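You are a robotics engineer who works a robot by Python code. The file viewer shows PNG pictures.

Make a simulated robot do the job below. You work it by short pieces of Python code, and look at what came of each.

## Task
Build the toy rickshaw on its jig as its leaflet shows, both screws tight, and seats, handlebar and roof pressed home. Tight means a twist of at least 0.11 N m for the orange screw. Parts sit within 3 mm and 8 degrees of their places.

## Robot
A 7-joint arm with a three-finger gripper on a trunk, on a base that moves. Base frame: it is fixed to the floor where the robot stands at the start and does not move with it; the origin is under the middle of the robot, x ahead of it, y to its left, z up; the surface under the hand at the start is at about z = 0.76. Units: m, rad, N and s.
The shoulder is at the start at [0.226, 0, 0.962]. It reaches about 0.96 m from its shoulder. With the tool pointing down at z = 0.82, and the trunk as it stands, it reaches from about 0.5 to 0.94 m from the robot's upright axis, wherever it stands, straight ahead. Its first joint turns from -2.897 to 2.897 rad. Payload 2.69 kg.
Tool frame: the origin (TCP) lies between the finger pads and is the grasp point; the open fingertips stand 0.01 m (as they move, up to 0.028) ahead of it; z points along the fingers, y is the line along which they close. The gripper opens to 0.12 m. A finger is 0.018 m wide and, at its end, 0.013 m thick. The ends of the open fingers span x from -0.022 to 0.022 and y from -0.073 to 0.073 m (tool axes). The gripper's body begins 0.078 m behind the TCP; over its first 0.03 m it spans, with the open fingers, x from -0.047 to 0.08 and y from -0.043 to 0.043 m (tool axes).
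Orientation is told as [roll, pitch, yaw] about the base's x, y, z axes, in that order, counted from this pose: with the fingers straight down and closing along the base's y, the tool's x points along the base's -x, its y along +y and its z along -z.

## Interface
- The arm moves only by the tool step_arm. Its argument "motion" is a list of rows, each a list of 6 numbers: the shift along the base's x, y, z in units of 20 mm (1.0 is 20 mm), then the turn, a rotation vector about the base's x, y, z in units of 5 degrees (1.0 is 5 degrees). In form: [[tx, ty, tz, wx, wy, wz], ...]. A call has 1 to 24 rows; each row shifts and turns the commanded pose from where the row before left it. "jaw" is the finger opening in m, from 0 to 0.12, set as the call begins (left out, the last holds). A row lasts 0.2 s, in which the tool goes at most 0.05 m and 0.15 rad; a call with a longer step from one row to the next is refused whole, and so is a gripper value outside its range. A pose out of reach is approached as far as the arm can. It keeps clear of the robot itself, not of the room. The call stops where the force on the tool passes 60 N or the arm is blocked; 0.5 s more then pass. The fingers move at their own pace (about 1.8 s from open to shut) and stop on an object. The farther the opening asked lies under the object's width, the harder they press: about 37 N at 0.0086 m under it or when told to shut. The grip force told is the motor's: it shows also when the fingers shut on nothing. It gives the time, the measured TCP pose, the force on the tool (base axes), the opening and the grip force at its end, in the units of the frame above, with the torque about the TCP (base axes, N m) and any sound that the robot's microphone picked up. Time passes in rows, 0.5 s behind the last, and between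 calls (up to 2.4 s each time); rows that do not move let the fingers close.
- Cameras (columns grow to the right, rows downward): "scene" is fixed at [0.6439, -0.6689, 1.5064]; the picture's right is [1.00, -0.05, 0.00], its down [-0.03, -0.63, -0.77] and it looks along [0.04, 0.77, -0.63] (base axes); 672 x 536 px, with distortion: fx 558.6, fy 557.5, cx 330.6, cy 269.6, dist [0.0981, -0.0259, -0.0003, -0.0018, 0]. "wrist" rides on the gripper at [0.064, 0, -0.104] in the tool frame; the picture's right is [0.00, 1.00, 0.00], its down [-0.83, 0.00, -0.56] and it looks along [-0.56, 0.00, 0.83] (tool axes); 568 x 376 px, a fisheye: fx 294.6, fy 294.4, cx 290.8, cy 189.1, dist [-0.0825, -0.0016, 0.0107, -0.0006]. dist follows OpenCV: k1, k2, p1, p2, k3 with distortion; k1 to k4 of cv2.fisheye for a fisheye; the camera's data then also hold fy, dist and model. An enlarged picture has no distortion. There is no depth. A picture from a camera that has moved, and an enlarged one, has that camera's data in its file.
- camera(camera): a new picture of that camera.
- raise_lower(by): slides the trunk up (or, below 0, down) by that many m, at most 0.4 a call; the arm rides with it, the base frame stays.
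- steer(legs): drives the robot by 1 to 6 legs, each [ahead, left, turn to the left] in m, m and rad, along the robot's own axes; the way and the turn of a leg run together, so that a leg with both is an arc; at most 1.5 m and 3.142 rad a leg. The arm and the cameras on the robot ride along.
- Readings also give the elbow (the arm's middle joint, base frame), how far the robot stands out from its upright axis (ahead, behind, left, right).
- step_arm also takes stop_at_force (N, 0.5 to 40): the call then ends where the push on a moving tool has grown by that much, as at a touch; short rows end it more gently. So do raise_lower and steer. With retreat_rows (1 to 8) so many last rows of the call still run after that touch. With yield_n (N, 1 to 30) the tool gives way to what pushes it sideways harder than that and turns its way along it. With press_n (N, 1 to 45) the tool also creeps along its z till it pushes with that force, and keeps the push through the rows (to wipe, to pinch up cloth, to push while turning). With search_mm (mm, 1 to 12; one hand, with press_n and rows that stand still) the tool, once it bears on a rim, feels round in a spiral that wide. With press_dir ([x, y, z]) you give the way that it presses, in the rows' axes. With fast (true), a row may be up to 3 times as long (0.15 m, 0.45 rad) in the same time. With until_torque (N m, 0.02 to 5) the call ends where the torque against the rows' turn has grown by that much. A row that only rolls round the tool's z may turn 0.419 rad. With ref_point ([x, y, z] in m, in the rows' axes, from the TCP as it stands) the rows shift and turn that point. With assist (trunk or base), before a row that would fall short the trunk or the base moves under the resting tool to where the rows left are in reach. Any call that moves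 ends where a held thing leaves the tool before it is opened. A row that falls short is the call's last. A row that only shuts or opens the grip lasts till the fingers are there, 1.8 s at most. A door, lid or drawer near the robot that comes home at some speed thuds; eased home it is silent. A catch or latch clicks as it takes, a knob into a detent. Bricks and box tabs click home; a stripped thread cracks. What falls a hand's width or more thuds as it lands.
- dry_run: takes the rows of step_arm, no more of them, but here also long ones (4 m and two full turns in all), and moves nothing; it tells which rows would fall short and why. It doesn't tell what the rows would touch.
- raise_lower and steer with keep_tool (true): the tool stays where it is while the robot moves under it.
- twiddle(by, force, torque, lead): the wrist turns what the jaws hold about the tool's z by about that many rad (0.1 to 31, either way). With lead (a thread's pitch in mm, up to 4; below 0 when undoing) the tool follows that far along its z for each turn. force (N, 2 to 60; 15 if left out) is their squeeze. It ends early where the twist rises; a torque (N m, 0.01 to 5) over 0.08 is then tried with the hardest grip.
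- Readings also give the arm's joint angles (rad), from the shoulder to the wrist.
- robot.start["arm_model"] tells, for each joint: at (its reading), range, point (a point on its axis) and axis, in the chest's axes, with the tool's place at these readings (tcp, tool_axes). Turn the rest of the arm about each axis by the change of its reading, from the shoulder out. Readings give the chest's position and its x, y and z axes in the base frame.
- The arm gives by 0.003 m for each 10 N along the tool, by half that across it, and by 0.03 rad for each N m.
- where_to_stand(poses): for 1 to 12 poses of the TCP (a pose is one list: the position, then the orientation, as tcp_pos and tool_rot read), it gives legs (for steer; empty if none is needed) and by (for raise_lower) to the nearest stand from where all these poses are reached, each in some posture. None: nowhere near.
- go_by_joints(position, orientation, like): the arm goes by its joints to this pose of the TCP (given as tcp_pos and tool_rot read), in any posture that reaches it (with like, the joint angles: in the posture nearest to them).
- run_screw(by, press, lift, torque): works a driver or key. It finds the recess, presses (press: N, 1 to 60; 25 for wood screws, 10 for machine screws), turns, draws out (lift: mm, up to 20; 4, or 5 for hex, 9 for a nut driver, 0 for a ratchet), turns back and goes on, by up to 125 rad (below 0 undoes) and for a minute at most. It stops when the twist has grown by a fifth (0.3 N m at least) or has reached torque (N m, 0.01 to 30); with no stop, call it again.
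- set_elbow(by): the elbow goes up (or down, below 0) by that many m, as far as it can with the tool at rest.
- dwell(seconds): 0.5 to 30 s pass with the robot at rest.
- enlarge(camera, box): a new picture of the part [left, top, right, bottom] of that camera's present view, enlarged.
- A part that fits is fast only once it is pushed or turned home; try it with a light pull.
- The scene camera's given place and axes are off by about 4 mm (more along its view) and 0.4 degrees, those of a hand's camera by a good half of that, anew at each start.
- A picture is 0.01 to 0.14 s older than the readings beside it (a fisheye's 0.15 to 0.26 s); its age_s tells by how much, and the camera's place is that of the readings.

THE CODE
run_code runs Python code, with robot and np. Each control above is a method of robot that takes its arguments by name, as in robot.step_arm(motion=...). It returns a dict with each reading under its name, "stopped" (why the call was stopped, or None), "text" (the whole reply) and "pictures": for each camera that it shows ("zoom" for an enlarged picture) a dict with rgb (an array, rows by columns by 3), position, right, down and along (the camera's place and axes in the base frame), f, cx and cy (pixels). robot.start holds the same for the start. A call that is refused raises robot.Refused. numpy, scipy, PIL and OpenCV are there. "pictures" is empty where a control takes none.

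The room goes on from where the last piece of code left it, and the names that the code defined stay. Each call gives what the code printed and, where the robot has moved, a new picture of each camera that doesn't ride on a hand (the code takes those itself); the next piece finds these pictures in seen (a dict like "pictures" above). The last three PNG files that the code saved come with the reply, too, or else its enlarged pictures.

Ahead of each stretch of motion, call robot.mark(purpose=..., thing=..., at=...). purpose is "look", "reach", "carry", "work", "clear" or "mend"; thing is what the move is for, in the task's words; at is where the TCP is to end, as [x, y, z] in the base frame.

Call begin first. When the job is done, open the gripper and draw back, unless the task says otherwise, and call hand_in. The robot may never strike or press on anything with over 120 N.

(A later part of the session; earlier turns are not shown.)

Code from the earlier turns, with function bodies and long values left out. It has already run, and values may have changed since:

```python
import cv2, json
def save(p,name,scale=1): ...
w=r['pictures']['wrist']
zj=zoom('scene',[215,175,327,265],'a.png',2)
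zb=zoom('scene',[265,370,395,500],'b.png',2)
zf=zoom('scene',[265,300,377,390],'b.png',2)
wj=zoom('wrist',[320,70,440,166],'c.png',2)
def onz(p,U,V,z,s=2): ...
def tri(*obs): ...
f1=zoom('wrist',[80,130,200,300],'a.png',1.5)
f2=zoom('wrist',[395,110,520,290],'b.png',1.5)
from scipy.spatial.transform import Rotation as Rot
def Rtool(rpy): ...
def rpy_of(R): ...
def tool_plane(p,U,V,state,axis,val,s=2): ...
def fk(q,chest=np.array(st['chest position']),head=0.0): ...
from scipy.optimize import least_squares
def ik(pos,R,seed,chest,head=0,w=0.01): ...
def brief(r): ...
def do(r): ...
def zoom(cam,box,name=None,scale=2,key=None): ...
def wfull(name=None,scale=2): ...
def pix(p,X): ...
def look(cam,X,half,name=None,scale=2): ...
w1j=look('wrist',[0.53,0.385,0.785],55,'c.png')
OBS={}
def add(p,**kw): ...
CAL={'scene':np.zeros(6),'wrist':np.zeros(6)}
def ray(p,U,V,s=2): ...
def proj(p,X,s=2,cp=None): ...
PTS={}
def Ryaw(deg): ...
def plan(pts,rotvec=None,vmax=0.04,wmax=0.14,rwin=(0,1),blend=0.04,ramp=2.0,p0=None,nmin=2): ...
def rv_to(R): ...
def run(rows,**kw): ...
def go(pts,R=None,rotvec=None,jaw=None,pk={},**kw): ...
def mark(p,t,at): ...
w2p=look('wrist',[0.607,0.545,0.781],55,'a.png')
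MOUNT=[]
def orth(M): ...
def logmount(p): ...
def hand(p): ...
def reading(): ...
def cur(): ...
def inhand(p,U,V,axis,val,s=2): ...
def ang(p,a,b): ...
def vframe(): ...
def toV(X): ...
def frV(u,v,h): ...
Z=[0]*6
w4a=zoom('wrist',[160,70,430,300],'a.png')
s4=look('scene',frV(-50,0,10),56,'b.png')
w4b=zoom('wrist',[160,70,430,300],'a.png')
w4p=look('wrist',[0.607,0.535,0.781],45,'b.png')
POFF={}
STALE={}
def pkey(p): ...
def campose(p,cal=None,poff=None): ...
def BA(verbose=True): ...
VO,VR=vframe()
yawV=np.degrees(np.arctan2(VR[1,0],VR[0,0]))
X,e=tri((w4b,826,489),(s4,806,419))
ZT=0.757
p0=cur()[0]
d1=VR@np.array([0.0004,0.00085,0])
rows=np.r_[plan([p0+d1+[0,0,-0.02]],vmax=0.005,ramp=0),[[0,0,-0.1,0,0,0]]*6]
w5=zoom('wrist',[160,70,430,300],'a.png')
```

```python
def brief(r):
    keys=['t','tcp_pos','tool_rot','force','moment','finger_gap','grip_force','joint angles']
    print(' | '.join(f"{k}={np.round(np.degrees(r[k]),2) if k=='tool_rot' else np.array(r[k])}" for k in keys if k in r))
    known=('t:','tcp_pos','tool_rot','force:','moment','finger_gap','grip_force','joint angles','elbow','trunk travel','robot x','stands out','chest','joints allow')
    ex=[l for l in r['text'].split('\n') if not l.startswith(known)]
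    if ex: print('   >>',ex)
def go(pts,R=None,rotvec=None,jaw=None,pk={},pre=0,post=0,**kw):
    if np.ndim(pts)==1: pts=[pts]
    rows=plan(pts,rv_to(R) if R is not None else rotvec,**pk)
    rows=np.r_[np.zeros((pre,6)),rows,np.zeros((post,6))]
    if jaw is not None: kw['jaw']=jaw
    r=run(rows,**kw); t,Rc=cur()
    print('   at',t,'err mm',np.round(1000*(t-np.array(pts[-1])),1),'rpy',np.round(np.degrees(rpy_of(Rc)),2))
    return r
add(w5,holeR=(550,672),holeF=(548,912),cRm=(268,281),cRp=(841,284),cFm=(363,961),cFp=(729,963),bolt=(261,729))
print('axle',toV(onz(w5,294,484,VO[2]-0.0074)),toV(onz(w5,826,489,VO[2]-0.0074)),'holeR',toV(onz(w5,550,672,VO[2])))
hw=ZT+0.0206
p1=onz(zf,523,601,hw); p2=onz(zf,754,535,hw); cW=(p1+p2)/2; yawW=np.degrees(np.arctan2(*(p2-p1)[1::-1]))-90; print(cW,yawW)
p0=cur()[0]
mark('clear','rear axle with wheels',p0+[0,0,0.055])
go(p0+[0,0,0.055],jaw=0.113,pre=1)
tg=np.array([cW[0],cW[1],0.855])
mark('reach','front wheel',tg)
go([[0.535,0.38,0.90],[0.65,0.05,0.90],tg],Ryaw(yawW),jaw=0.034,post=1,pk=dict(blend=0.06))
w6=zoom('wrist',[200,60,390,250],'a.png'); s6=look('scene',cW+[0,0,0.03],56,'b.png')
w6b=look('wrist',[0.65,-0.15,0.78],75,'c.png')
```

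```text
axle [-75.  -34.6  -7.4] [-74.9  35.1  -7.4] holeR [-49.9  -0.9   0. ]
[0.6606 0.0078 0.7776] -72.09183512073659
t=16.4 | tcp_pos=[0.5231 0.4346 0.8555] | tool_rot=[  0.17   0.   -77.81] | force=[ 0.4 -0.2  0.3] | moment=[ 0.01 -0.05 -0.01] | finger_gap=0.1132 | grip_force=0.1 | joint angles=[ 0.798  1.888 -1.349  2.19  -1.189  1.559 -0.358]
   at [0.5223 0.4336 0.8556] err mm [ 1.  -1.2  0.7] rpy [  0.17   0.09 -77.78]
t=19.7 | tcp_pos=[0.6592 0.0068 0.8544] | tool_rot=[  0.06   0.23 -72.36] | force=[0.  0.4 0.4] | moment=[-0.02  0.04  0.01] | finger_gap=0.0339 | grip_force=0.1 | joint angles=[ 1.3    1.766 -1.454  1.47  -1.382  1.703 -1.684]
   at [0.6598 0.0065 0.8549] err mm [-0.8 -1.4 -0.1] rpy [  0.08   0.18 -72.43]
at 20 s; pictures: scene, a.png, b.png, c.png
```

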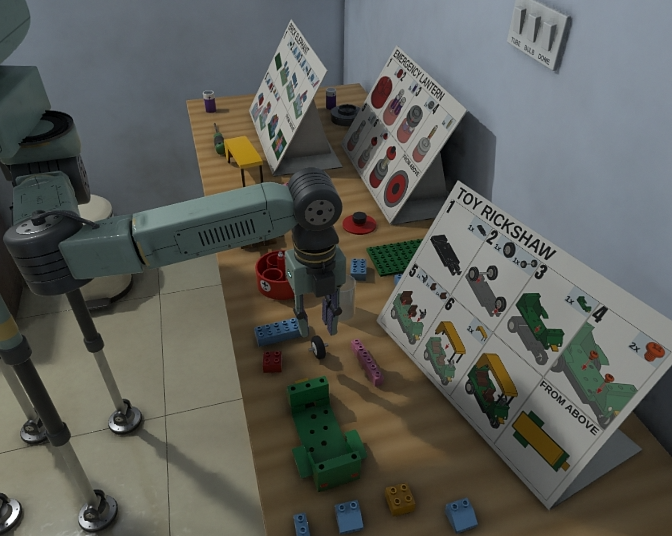

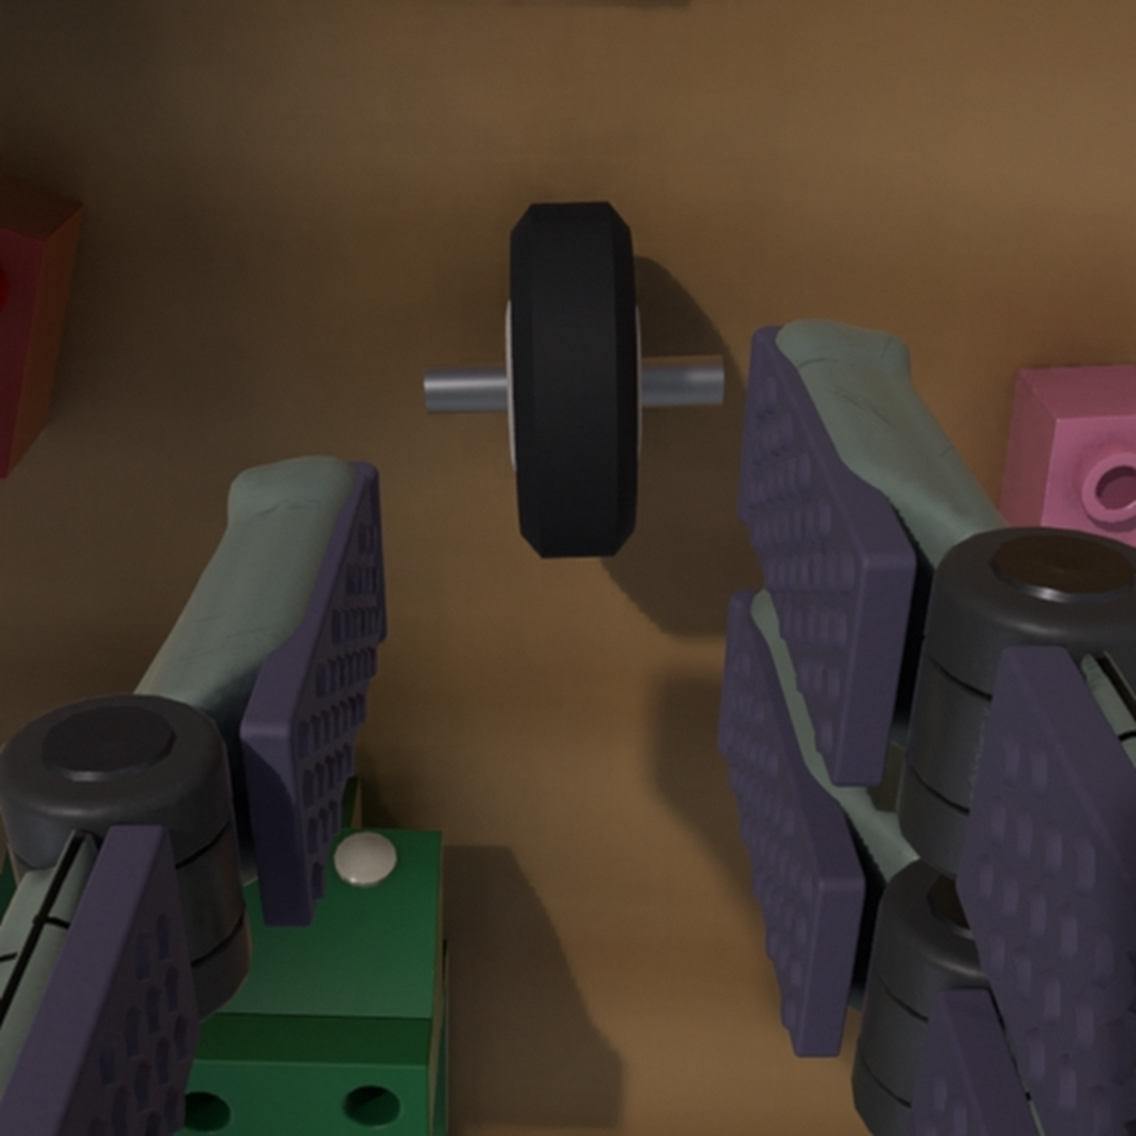

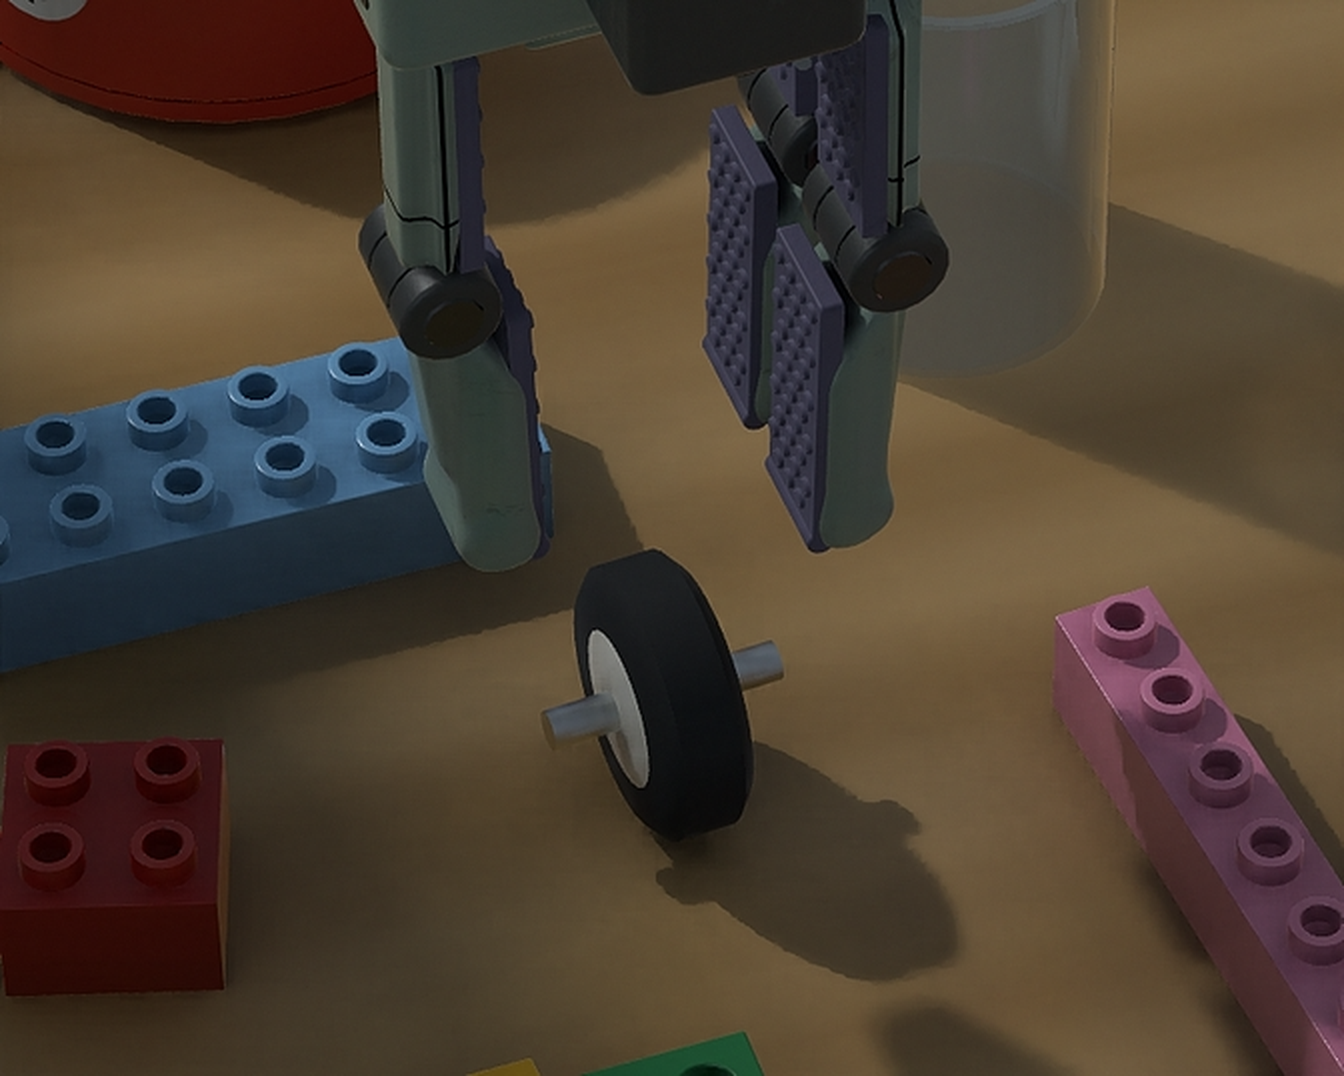

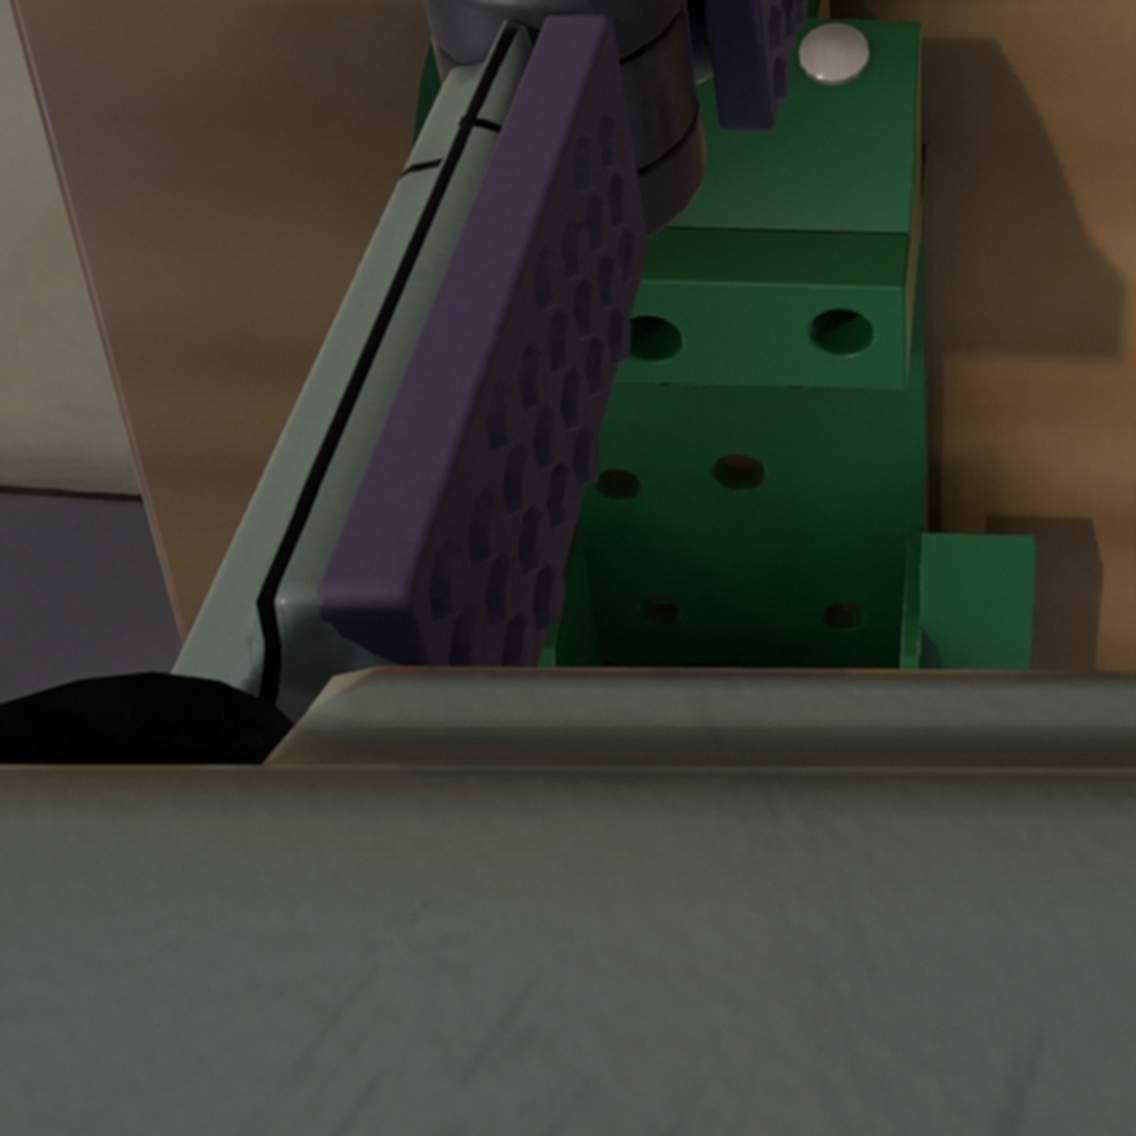

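```python
STALE[pkey(w5)]=0.001; STALE[pkey(w6)]=0.0005
add(w6,fwL=(425,391),fwR=(724,379),pink1=(1124,487)); add(s6,fwL=(549,729),fwR=(778,660),pink1=(1124,616))
add(w6b,bFp=(840,332),bFc=(651,338),bsR=(739,471),bpR=(616,484),bcr0=(904,286),bcr1=(904,388)); add(zb,bFp=(604,88),bFc=(486,129),bsR=(621,610),bpR=(518,662),bcr0=(631,50),bcr1=(660,116))
BA(['holeF','fwL','fwR','pink1','bFp','bFc','bFm','bRm','bsR','bpR','bcr0','bcr1'])
for U,V,x in [(374,465,0.0080),(386,640,-0.0092),(757,330,0.021),(737,517,0.0032),(733,595,-0.0055),(719,750,-0.0227)]: print(1000*inhand(w6,U,V,0,x))
t,R=hand(w6)
for a_,b_ in [((757,330),(704,346)),((737,517),(748,427)),((733,595),(766,465)),((719,750),(813,550))]:
    X,e=tri((w6,*a_),(s6,*b_)); print(1000*R.T@(X-t),e)
zfl=PTS['bsR'][2]
print(onz(w6b,660,611,zfl),onz(w6b,842,615,zfl),np.linalg.norm((onz(w6b,660,611,zfl)+onz(w6b,842,615,zfl))/2-PTS['bsR']))
```

```text
[0.3241 0.537  1.2203] [ 0.01  1.53 -0.74 -0.48  0.08 -1.09]
[0.374  0.2367 1.2196] [ 0.01 -0.06  0.23 -0.04 -0.04  0.03]
[0.5063 0.4979 0.9307] [ 0.01 -0.16 -0.05 -0.   -0.04  0.08]
[0.5075 0.4974 0.9036] [0.6  0.95 0.05 0.07 0.22 0.38]
[0.6404 0.0671 0.9589] [-0.32  1.11 -1.13  0.19  0.05 -0.19]
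[0.6762 0.6203 0.9695] [ 0.56 -0.18 -2.19 -0.21  4.01  1.3 ]
scene [ 1.6245 -1.7332  2.4638 -1.048   1.6578  2.0891] 
wrist [-1.6092  0.5564  0.7367 -1.9845 -2.9939 -2.2591] sd [0.5583 1.3652 1.9281 1.1299 1.2584 1.2353] rms 0.6443280313684971
holeF [0.5371 0.3597 0.7906] res [0.1, 0.6, 0.6, 0.5, 0.9, 0.5, 0.8, 1.0]
bFm [ 0.6179 -0.102   0.8045] res [0.7, 0.1, 0.6]
bRm [ 0.657  -0.2382  0.8045] res [0.4, 0.6]
pink1 [0.7302 0.018  0.7783] res [1.6, 0.5, 1.3, 0.5]
fwL [0.6445 0.0022 0.7762] res [0.2, 0.2]
fwR [0.6786 0.0146 0.7756] res [0.1, 0.1]
bFp [ 0.6638 -0.0886  0.8045] res [0.3, 0.4]
bFc [ 0.6416 -0.097   0.8044] res [1.0, 1.2]
bsR [ 0.6629 -0.1719  0.7595] res [0.3, 0.3]
bpR [ 0.6437 -0.1816  0.7596] res [0.9, 0.9]
bcr0 [ 0.6694 -0.0792  0.8039] res [0.3, 0.4]
bcr1 [ 0.674  -0.0958  0.8045] res [0.3, 0.4]
[  8.     -17.7416  36.3554]
[ -9.2    -17.1937  33.1607]
[21.     17.8345 36.9159]
[ 3.2    17.2433 35.6347]
[-5.5    17.569  36.2289]
[-22.7     17.1848  34.2587]
[22.4469 16.9905 32.4045] [0.2, 0.2]
[ 4.6461 16.8808 32.3211] [0.1, 0.1]
[-3.4473 16.8602 32.2262] [0.2, 0.2]
[-21.405   16.9686  32.197 ] [0.1, 0.1]
[ 0.6575 -0.2138  0.7595] [ 0.6894 -0.2046  0.7595] 0.038797050789096774
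at 20 s; pictures: none, as the robot has not moved
```

```python
VO,VR=vframe(); yawV=np.degrees(np.arctan2(VR[1,0],VR[0,0])); RV=Ryaw(yawV)
g=np.array([0.6617,0.0078,0.816])
mark('reach','front wheel',g)
go(g,Ryaw(-70.0),pk=dict(vmax=0.02))
run([Z,Z],jaw=0.010)
w7=zoom('wrist',[210,70,380,240],'a.png'); s7=look('scene',cW+[0,0,0.03],56,'b.png')
```

```text
t=20.8 | tcp_pos=[0.6625 0.0092 0.8155] | tool_rot=[ -0.23  -0.11 -70.13] | force=[-0.4  0.4  0.3] | moment=[-0.01  0.01 -0.02] | finger_gap=0.0339 | grip_force=0.0 | joint angles=[ 1.3    1.719 -1.499  1.501 -1.429  1.655 -1.707]
   at [0.6627 0.0094 0.815 ] err mm [ 1.   1.6 -1. ] rpy [ -0.2   -0.05 -70.13]
t=21.7 | tcp_pos=[0.6625 0.0093 0.8158] | tool_rot=[ -0.06  -0.29 -70.02] | force=[-0.3 -0.3 -0.8] | moment=[-0.03  0.    0.01] | finger_gap=0.014 | grip_force=15.6 | joint angles=[ 1.302  1.717 -1.497  1.504 -1.431  1.651 -1.705]
   >> ['mean force: [0.19, -0.28, 0.25]']
at 22 s; pictures: scene, a.png, b.png
```

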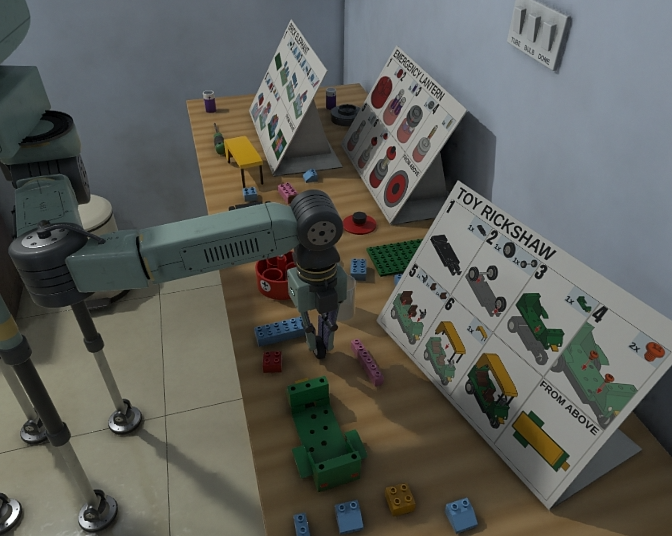

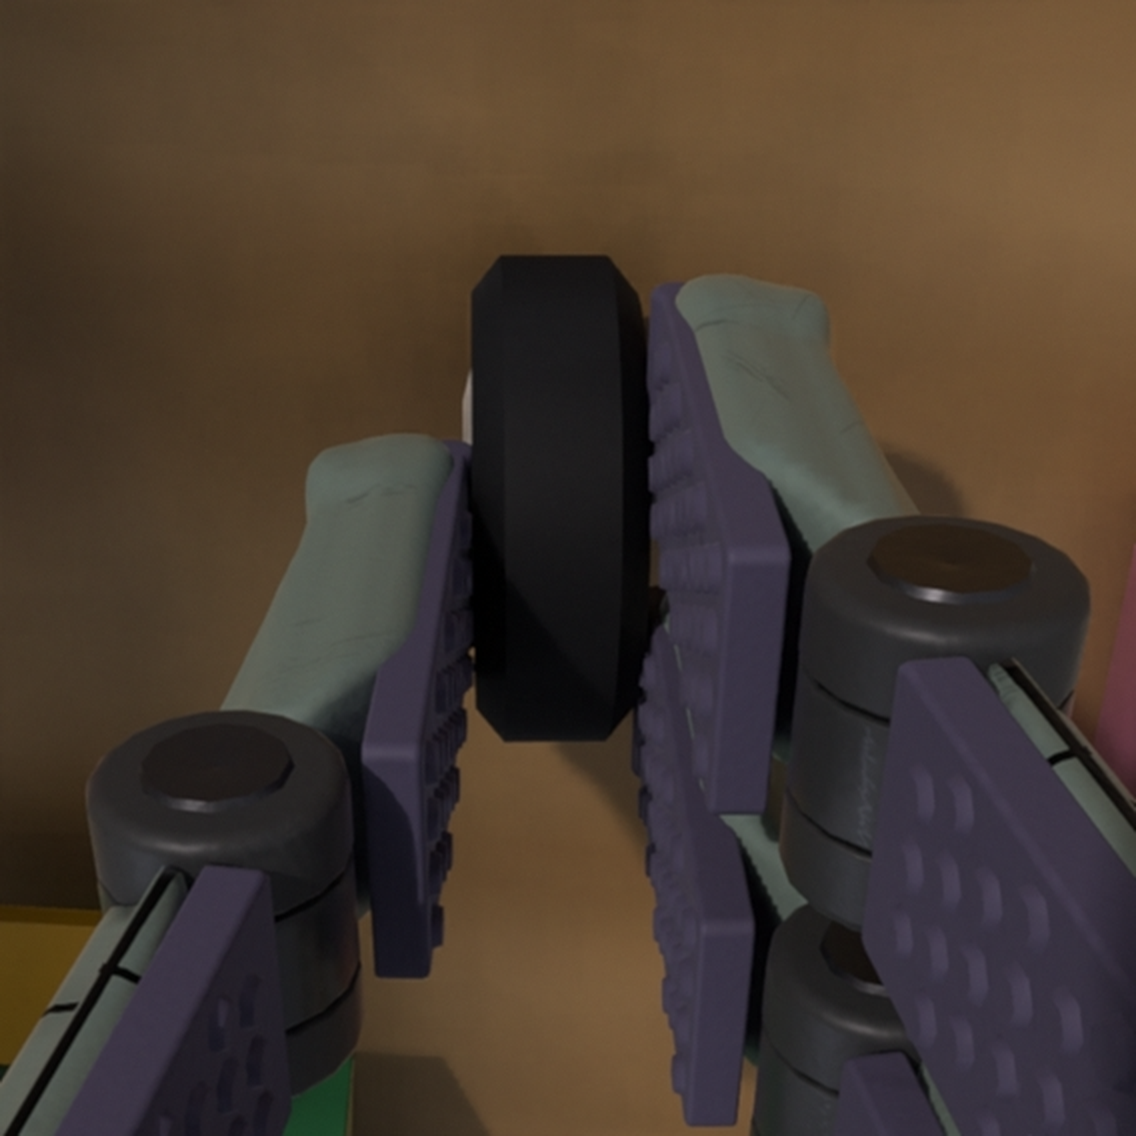

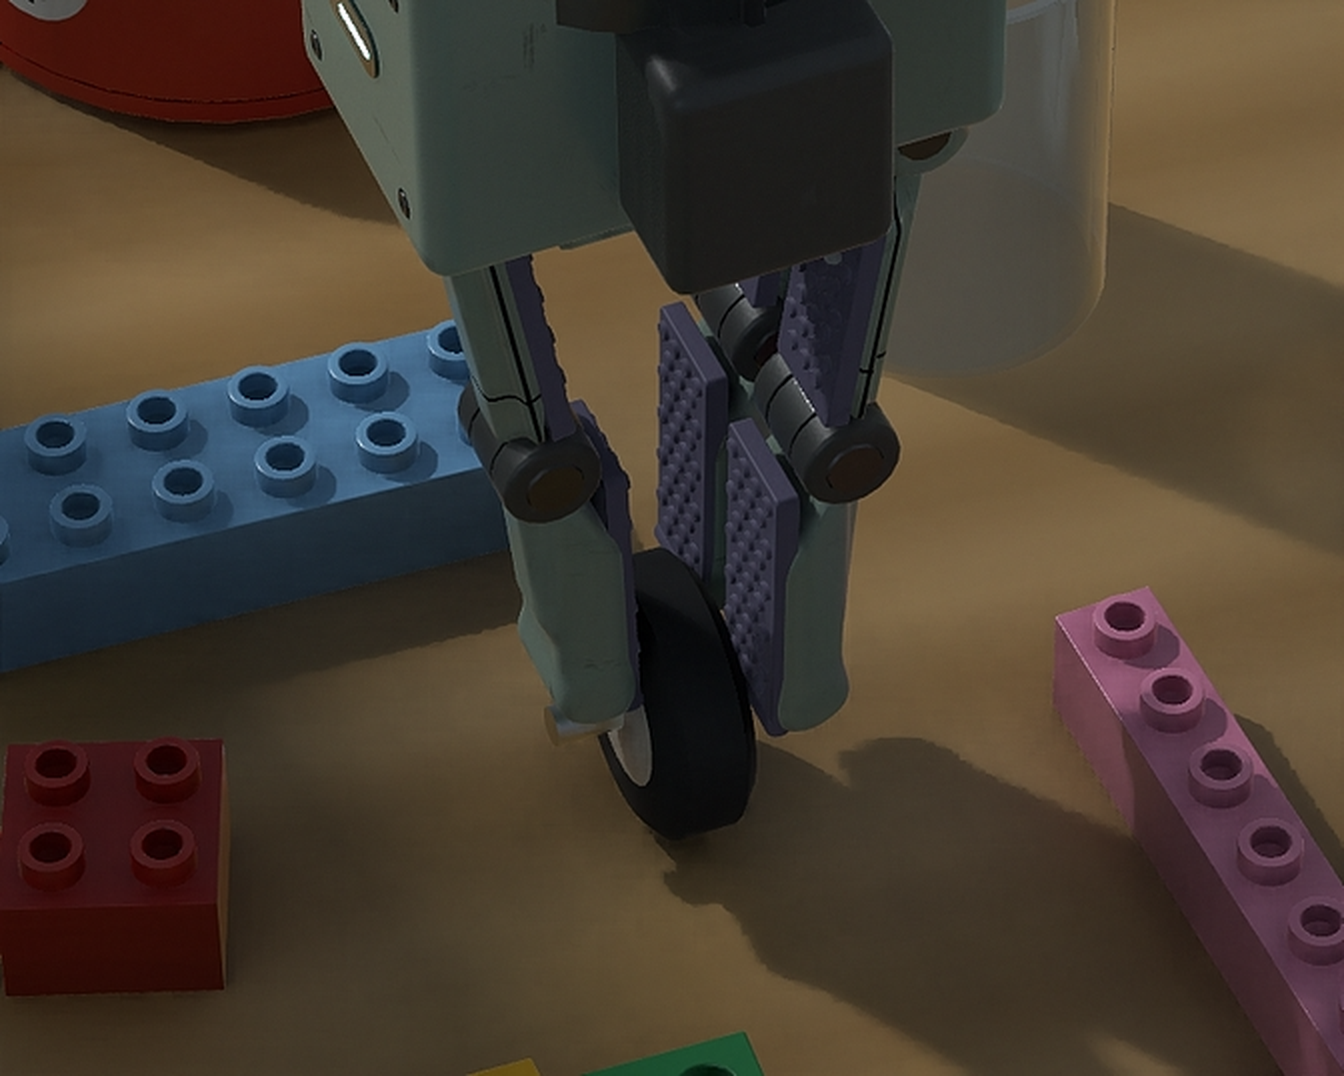

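```python
print('post',tri((zj,782,925),(w,548,333)))
t,R=hand(w7)
o,d1=ray(w7,553,255); _,d2=ray(w7,557,741); dm=(d1+d2)/np.linalg.norm(d1+d2); dist=0.0206/np.sin(np.arccos(d1@d2)/2)
hW=R.T@(o+dm*dist-t); print('wheel in hand',1000*hW)
# estimate of the commanded pose: rows added up, gently pulled to the readings
CM={'p':(cur()[0]+reading()[0])/2,'R':cur()[1]}
def meas():
    a,Ra=cur(); b,Rb=reading(); return (a+b)/2, orth(Ra+Rb)
def sync(K=1.0,Kz=None):
    p,R=meas(); d=p-CM['p']; CM['p']=CM['p']+d*np.array([K,K,K if Kz is None else Kz])
    CM['R']=Rot.from_rotvec(K*Rot.from_matrix(R@CM['R'].T).as_rotvec()).as_matrix()@CM['R']
def run(rows,K=0.3,**kw):
    rows=[list(map(float,x)) for x in rows]; k=int(np.ceil(len(rows)/24)); m=int(np.ceil(len(rows)/k))
    for i in range(0,len(rows),m):
        r=do(robot.step_arm(motion=rows[i:i+m],**kw))
        for x in rows[i:i+m]:
            CM['p']=CM['p']+0.02*np.array(x[:3]); CM['R']=Rot.from_rotvec(np.radians(5)*np.array(x[3:])).as_matrix()@CM['R']
        if r.get('stopped') or any(q in kw for q in ('press_n','yield_n','ref_point')): sync(1)
        else: sync(K)
        if r.get('stopped'): break
    return r
def rv_to(R): return Rot.from_matrix(R@CM['R'].T).as_rotvec()
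def rows_to(pts,R=None,rotvec=None,pk={},pre=0,post=0):
    if np.ndim(pts)==1: pts=[pts]
    return np.r_[np.zeros((pre,6)),plan(pts,rv_to(R) if R is not None else rotvec,p0=CM['p'],**pk),np.zeros((post,6))]
def go(pts,R=None,rotvec=None,jaw=None,pk={},pre=0,post=0,**kw):
    if np.ndim(pts)==1: pts=[pts]
    if jaw is not None: kw['jaw']=jaw
    r=run(rows_to(pts,R,rotvec,pk,pre,post),**kw); t,Rc=meas()
    print('   at',t,'err cam',np.round(1000*(cur()[0]-np.array(pts[-1])),1),'read',np.round(1000*(reading()[0]-np.array(pts[-1])),1),'rpy',np.round(np.degrees(rpy_of(Rc)),2))
    return r
tg=frV(44.2,0,23)-RV@hW
mark('carry','front wheel',frV(44.2,0,-7)-RV@hW)
p0=CM['p']
go([[p0[0]-0.01,p0[1]+0.02,0.935],[tg[0],tg[1],0.935],tg],RV,post=2,pk=dict(rwin=(0.1,0.8),blend=0.05))
w8=zoom('wrist',[190,30,400,240],'a.png'); s8=look('scene',frV(20,0,10),56,'b.png')
```

```text
post (array([0.5943, 0.2102, 0.8337]), [1.5, 1.5])
wheel in hand [-0.0439 -0.4013 38.0065]
t=25.0 | tcp_pos=[0.5466 0.3187 0.8526] | tool_rot=[  0.06   0.29 -78.04] | force=[1.2 0.3 0.1] | moment=[ 0.02 -0.04  0.04] | finger_gap=0.014 | grip_force=15.9 | joint angles=[ 1.119  1.885 -1.36   2.192 -1.192  1.552 -0.677]
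   >> ['mean force: [-0.07, 0.08, -0.82]']
   at [0.5464 0.3182 0.8518] err cam [-0.5  1.2 -0.6] read [-0.1  2.1  0.9] rpy [  0.     0.21 -77.98]
at 25 s; pictures: scene, a.png, b.png
```

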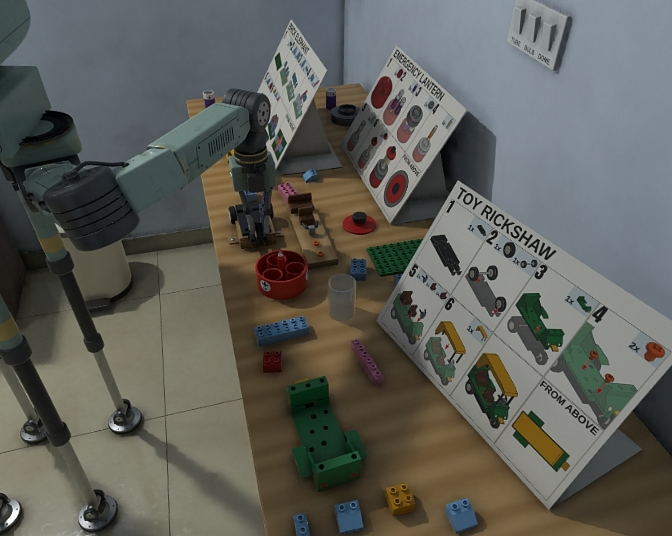

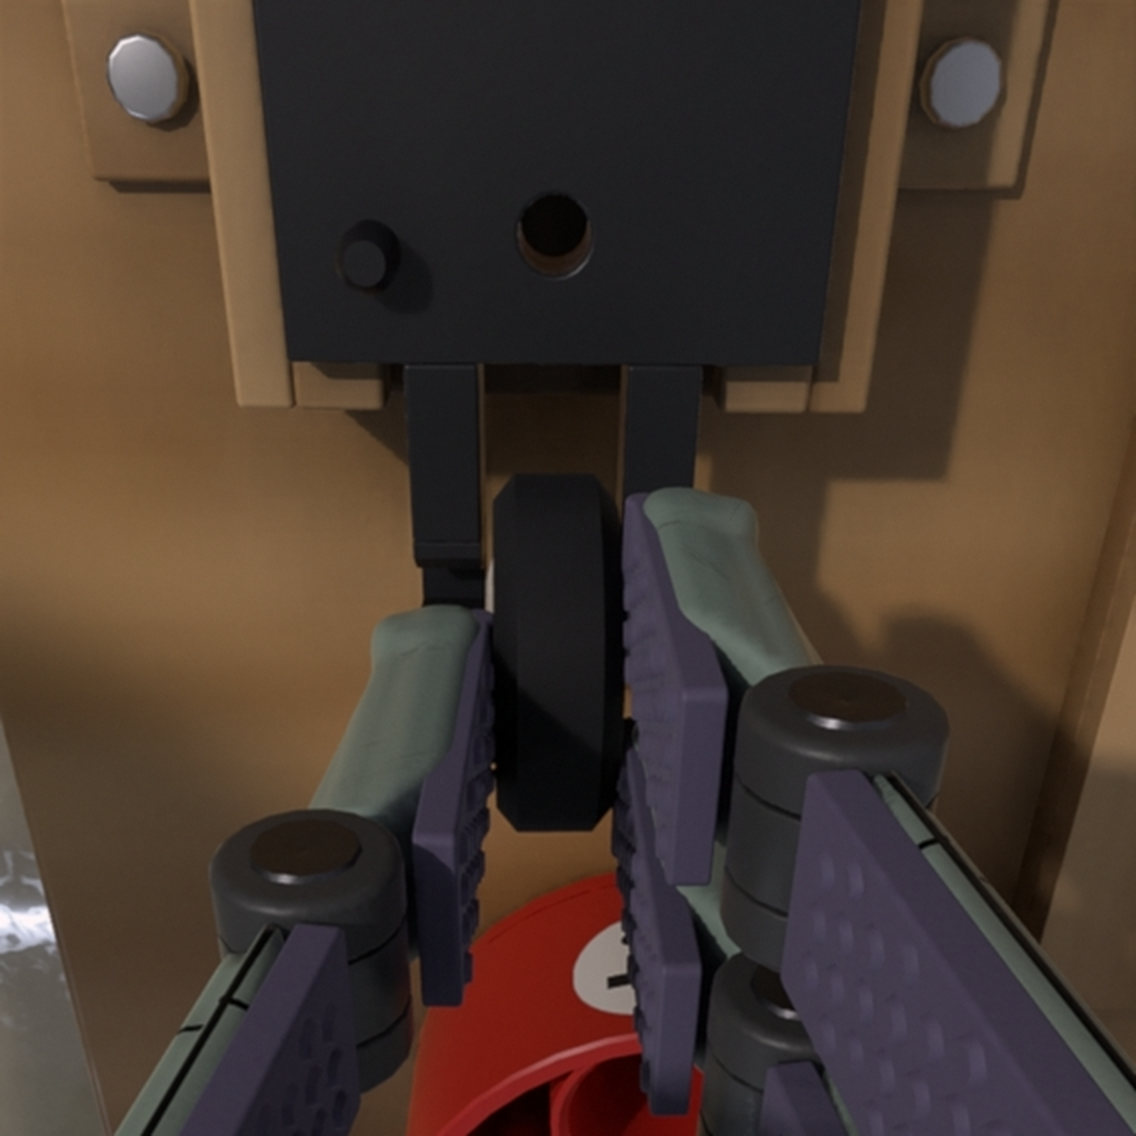

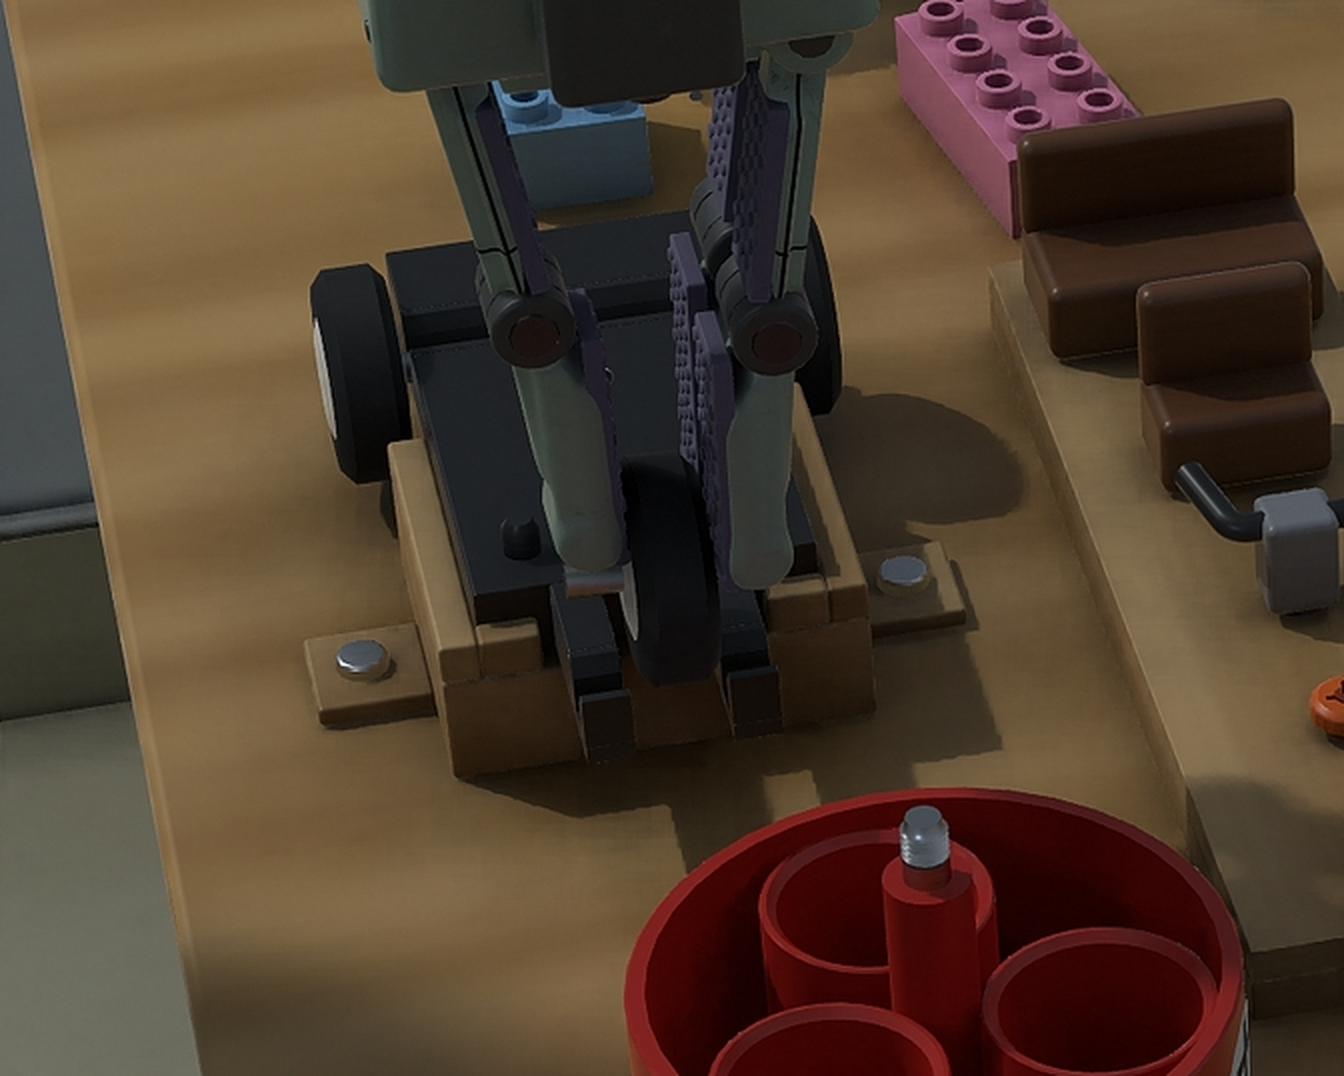

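```python
TM=np.array([0.064,0,-0.104]); MR=orth(np.mean([m[1] for m in MOUNT],0)); print(1000*np.mean([m[0] for m in MOUNT],0),1000*np.std([m[0] for m in MOUNT],0))
def hand(p):
    e=POFF.get(pkey(p),np.zeros(6))
    R=orth(np.array([p['right'],p['down'],p['along']]).T)@cv2.Rodrigues(e[3:].copy())[0]@MR.T
    return np.array(p['position'])+e[:3]-R@TM, R
def localize(p,obs,more=()):
    k=pkey(p); items=[(p,(PTS[n] if isinstance(n,str) else np.array(n)),uv) for n,uv in obs]+[(q,(PTS[n] if isinstance(n,str) else np.array(n)),uv) for q,n,uv in more]
    def f(e): return np.concatenate([e/np.array([.001]*3+[.0015]*3)]+[(proj(q,X,2,campose(q,None,{k:e}))-uv)/1.5 for q,X,uv in items])
    s=least_squares(f,np.zeros(6),x_scale=1e-3); POFF[k]=s.x; print('offset',np.round(1000*s.x,2),'res px',np.round(1.5*s.fun[6:],1))
add(w8,holeF=(555,236),cFm=(290,361),cFp=(818,365),bolt=(141,77),pinF=(364,264))
for p in (wj,w1j,w4b,w5,w6,w8): STALE[pkey(p)]=0.0008
BA(['holeF','holeR','cFm','cFp','bolt','pinF','pinR','scr1','scr2']); VO,VR=vframe(); yawV=np.degrees(np.arctan2(VR[1,0],VR[0,0])); RV=Ryaw(yawV); print(yawV)
o,d1=ray(w8,555,474); _,d2=ray(w8,555,831); dm=(d1+d2)/np.linalg.norm(d1+d2); dist=0.0206/np.sin(np.arccos(d1@d2)/2)
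print('wheel',toV(o+dm*dist)); t,R=hand(w8); print(1000*R.T@(o+dm*dist-t))
os_,ds=ray(s8,566,583); s_=((-0.018)-(os_-VO)@VR[:,1])/(ds@VR[:,1]); print('stub end on v=-18',toV(os_+ds*s_))
X,e=tri((w8,*proj(w8,o+dm*dist-0.018*VR[:,1])),(s8,566,583)); print(toV(X),e)
print('slot edge',toV(onz(w8,415,542,VO[2])),toV(onz(w8,481,543,VO[2])))
print('hole dia',1000*np.linalg.norm(onz(w8,516,236,VO[2])-onz(w8,594,236,VO[2])))
for U,V in [(656,120),(687,243)]: print('thumb',1000*inhand(f1,U,V,1,-0.06,1.5))
for U,V in [(186,134),(148,258),(130,310),(102,408)]: print('fing',1000*inhand(f2,U,V,1,0.06,1.5))
t,R=hand(w6)
for a_,b_ in [((757,330),(704,346)),((737,517),(748,427)),((733,595),(766,465)),((719,750),(813,550))]:
    X,e=tri((w6,*a_),(s6,*b_)); print(1000*R.T@(X-t),e)
```

```text
[  63.9598   -0.1724 -103.5236] [0.6068 1.0115 0.6579]
[0.3241 0.537  1.2203] [-0.01  0.71 -0.05 -0.53 -0.01 -0.69]
[0.374  0.2367 1.2196] [ 0.15 -0.72  0.99  0.43 -0.24  0.21]
[0.5063 0.4979 0.9307] [-0.25 -1.03  0.53  0.04 -0.23  0.2 ]
[0.5075 0.4974 0.9036] [ 0.36  0.13  0.66 -0.05  0.05  0.25]
[0.5329 0.3801 0.9549] [ 0.14  0.19 -0.83 -0.13  0.23  0.14]
[0.6404 0.0671 0.9589] [-0.5   0.6  -1.5   0.17 -0.02 -0.29]
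[0.6762 0.6203 0.9695] [ 0.23 -1.11 -1.45  0.26  3.66  1.23]
scene [ 2.3465 -0.3334  2.283   0.298   0.5858  2.8043] 
wrist [-1.934   0.7881  0.3606 -1.0819 -2.1492 -2.2233] sd [0.7774 1.4238 1.9325 1.2372 1.5285 1.5727] rms 0.6429101880672383
holeR [0.526  0.4088 0.7917] res [0.6, 0.6, 0.4, 1.0, 0.7, 1.1, 0.1]
holeF [0.5367 0.359  0.7916] res [0.2, 0.4, 0.8, 0.4, 0.8, 0.6, 0.9, 1.1, 0.5]
cFm [0.5086 0.3391 0.7914] res [1.1, 1.6, 2.0, 1.7, 1.3, 2.1]
cFp [0.5704 0.3521 0.7911] res [0.2, 2.6, 2.0, 0.9, 1.1, 0.9, 1.3, 0.5]
bolt [0.4829 0.3617 0.7623] res [0.8, 1.5, 0.9, 1.0, 1.0, 1.9]
scr1 [0.6678 0.3165 0.7782] res [1.6, 0.2, 2.1, 0.8]
scr2 [0.676  0.2776 0.7782] res [0.7, 0.4, 0.9]
pinR [0.5456 0.4168 0.798 ] res [0.7, 1.9, 2.9]
pinF [0.5165 0.3525 0.798 ] res [0.5, 0.6, 1.1, 0.6]
-77.95731649236203
wheel [42.3  0.4 20.3]
[-0.2139 -0.4751 37.9596]
stub end on v=-18 [ 48.9 -18.   24.2]
[ 42.6 -17.6  19.8] [0.1, 0.1]
slot edge [ 35.6 -17.6   0. ] [35.7 -9.1  0. ]
hole dia 8.826180115078744
thumb [  8.1209 -60.      12.5491]
thumb [ -8.9501 -60.      11.9521]
fing [21.4043 60.     12.3177]
fing [ 3.6476 60.     12.4424]
fing [-5.0379 60.     13.0605]
fing [-22.2329  60.      12.6334]
[21.4772 16.8129 30.3883] [0.2, 0.2]
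[ 3.6933 16.7109 30.3449] [0.1, 0.1]
[-4.394  16.693  30.2662] [0.1, 0.1]
[-22.3406  16.8075  30.271 ] [0.1, 0.1]
at 25 s; pictures: none, as the robot has not moved
```

```python
FX=-0.0004
def lower(dV,free,slow,step=0.002,**kw):
    """shift dV (vehicle u,v in mm) during 'free' m of descent, then 'slow' m more in short rows"""
    d=VR@np.array([dV[0],dV[1],0])/1000
    n=max(1,int(np.ceil(free/0.005))); rows=np.zeros((n,6)); rows[:,2]=-free/n/0.02
    m=max(1,(n+1)//2); rows[:m,:3]+=d/m/0.02
    k=int(np.ceil(slow/step))
    return run(np.r_[rows,[[0,0,-step/0.02,0,0,0]]*k],**kw)
p0=meas()[0]
lower((1.2,-0.4),0.021,0.010,stop_at_force=4)
print('axle h',20.2+1000*(meas()[0]-p0)[2],1000*(meas()[0]-p0)@VR)
w9=zoom('wrist',[190,30,400,240],'a.png'); s9=look('scene',frV(20,0,10),56,'b.png')
```

```text
t=27.8 | tcp_pos=[0.5471 0.3156 0.8244] | tool_rot=[  0.06   0.29 -77.92] | force=[-0.3 -0.1  1.2] | moment=[-0.02 -0.01 -0.01] | finger_gap=0.014 | grip_force=15.8 | joint angles=[ 1.119  1.855 -1.419  2.217 -1.251  1.513 -0.67 ]
   >> ["stopped in row 10: the force on the tool changed by as much as was asked; the commanded pose now lies on the row's line, as far along as the tool got"]
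axle h -7.023722349055568 [  1.8747  -0.4438 -27.2237]
at 28 s; pictures: scene, a.png, b.png
```

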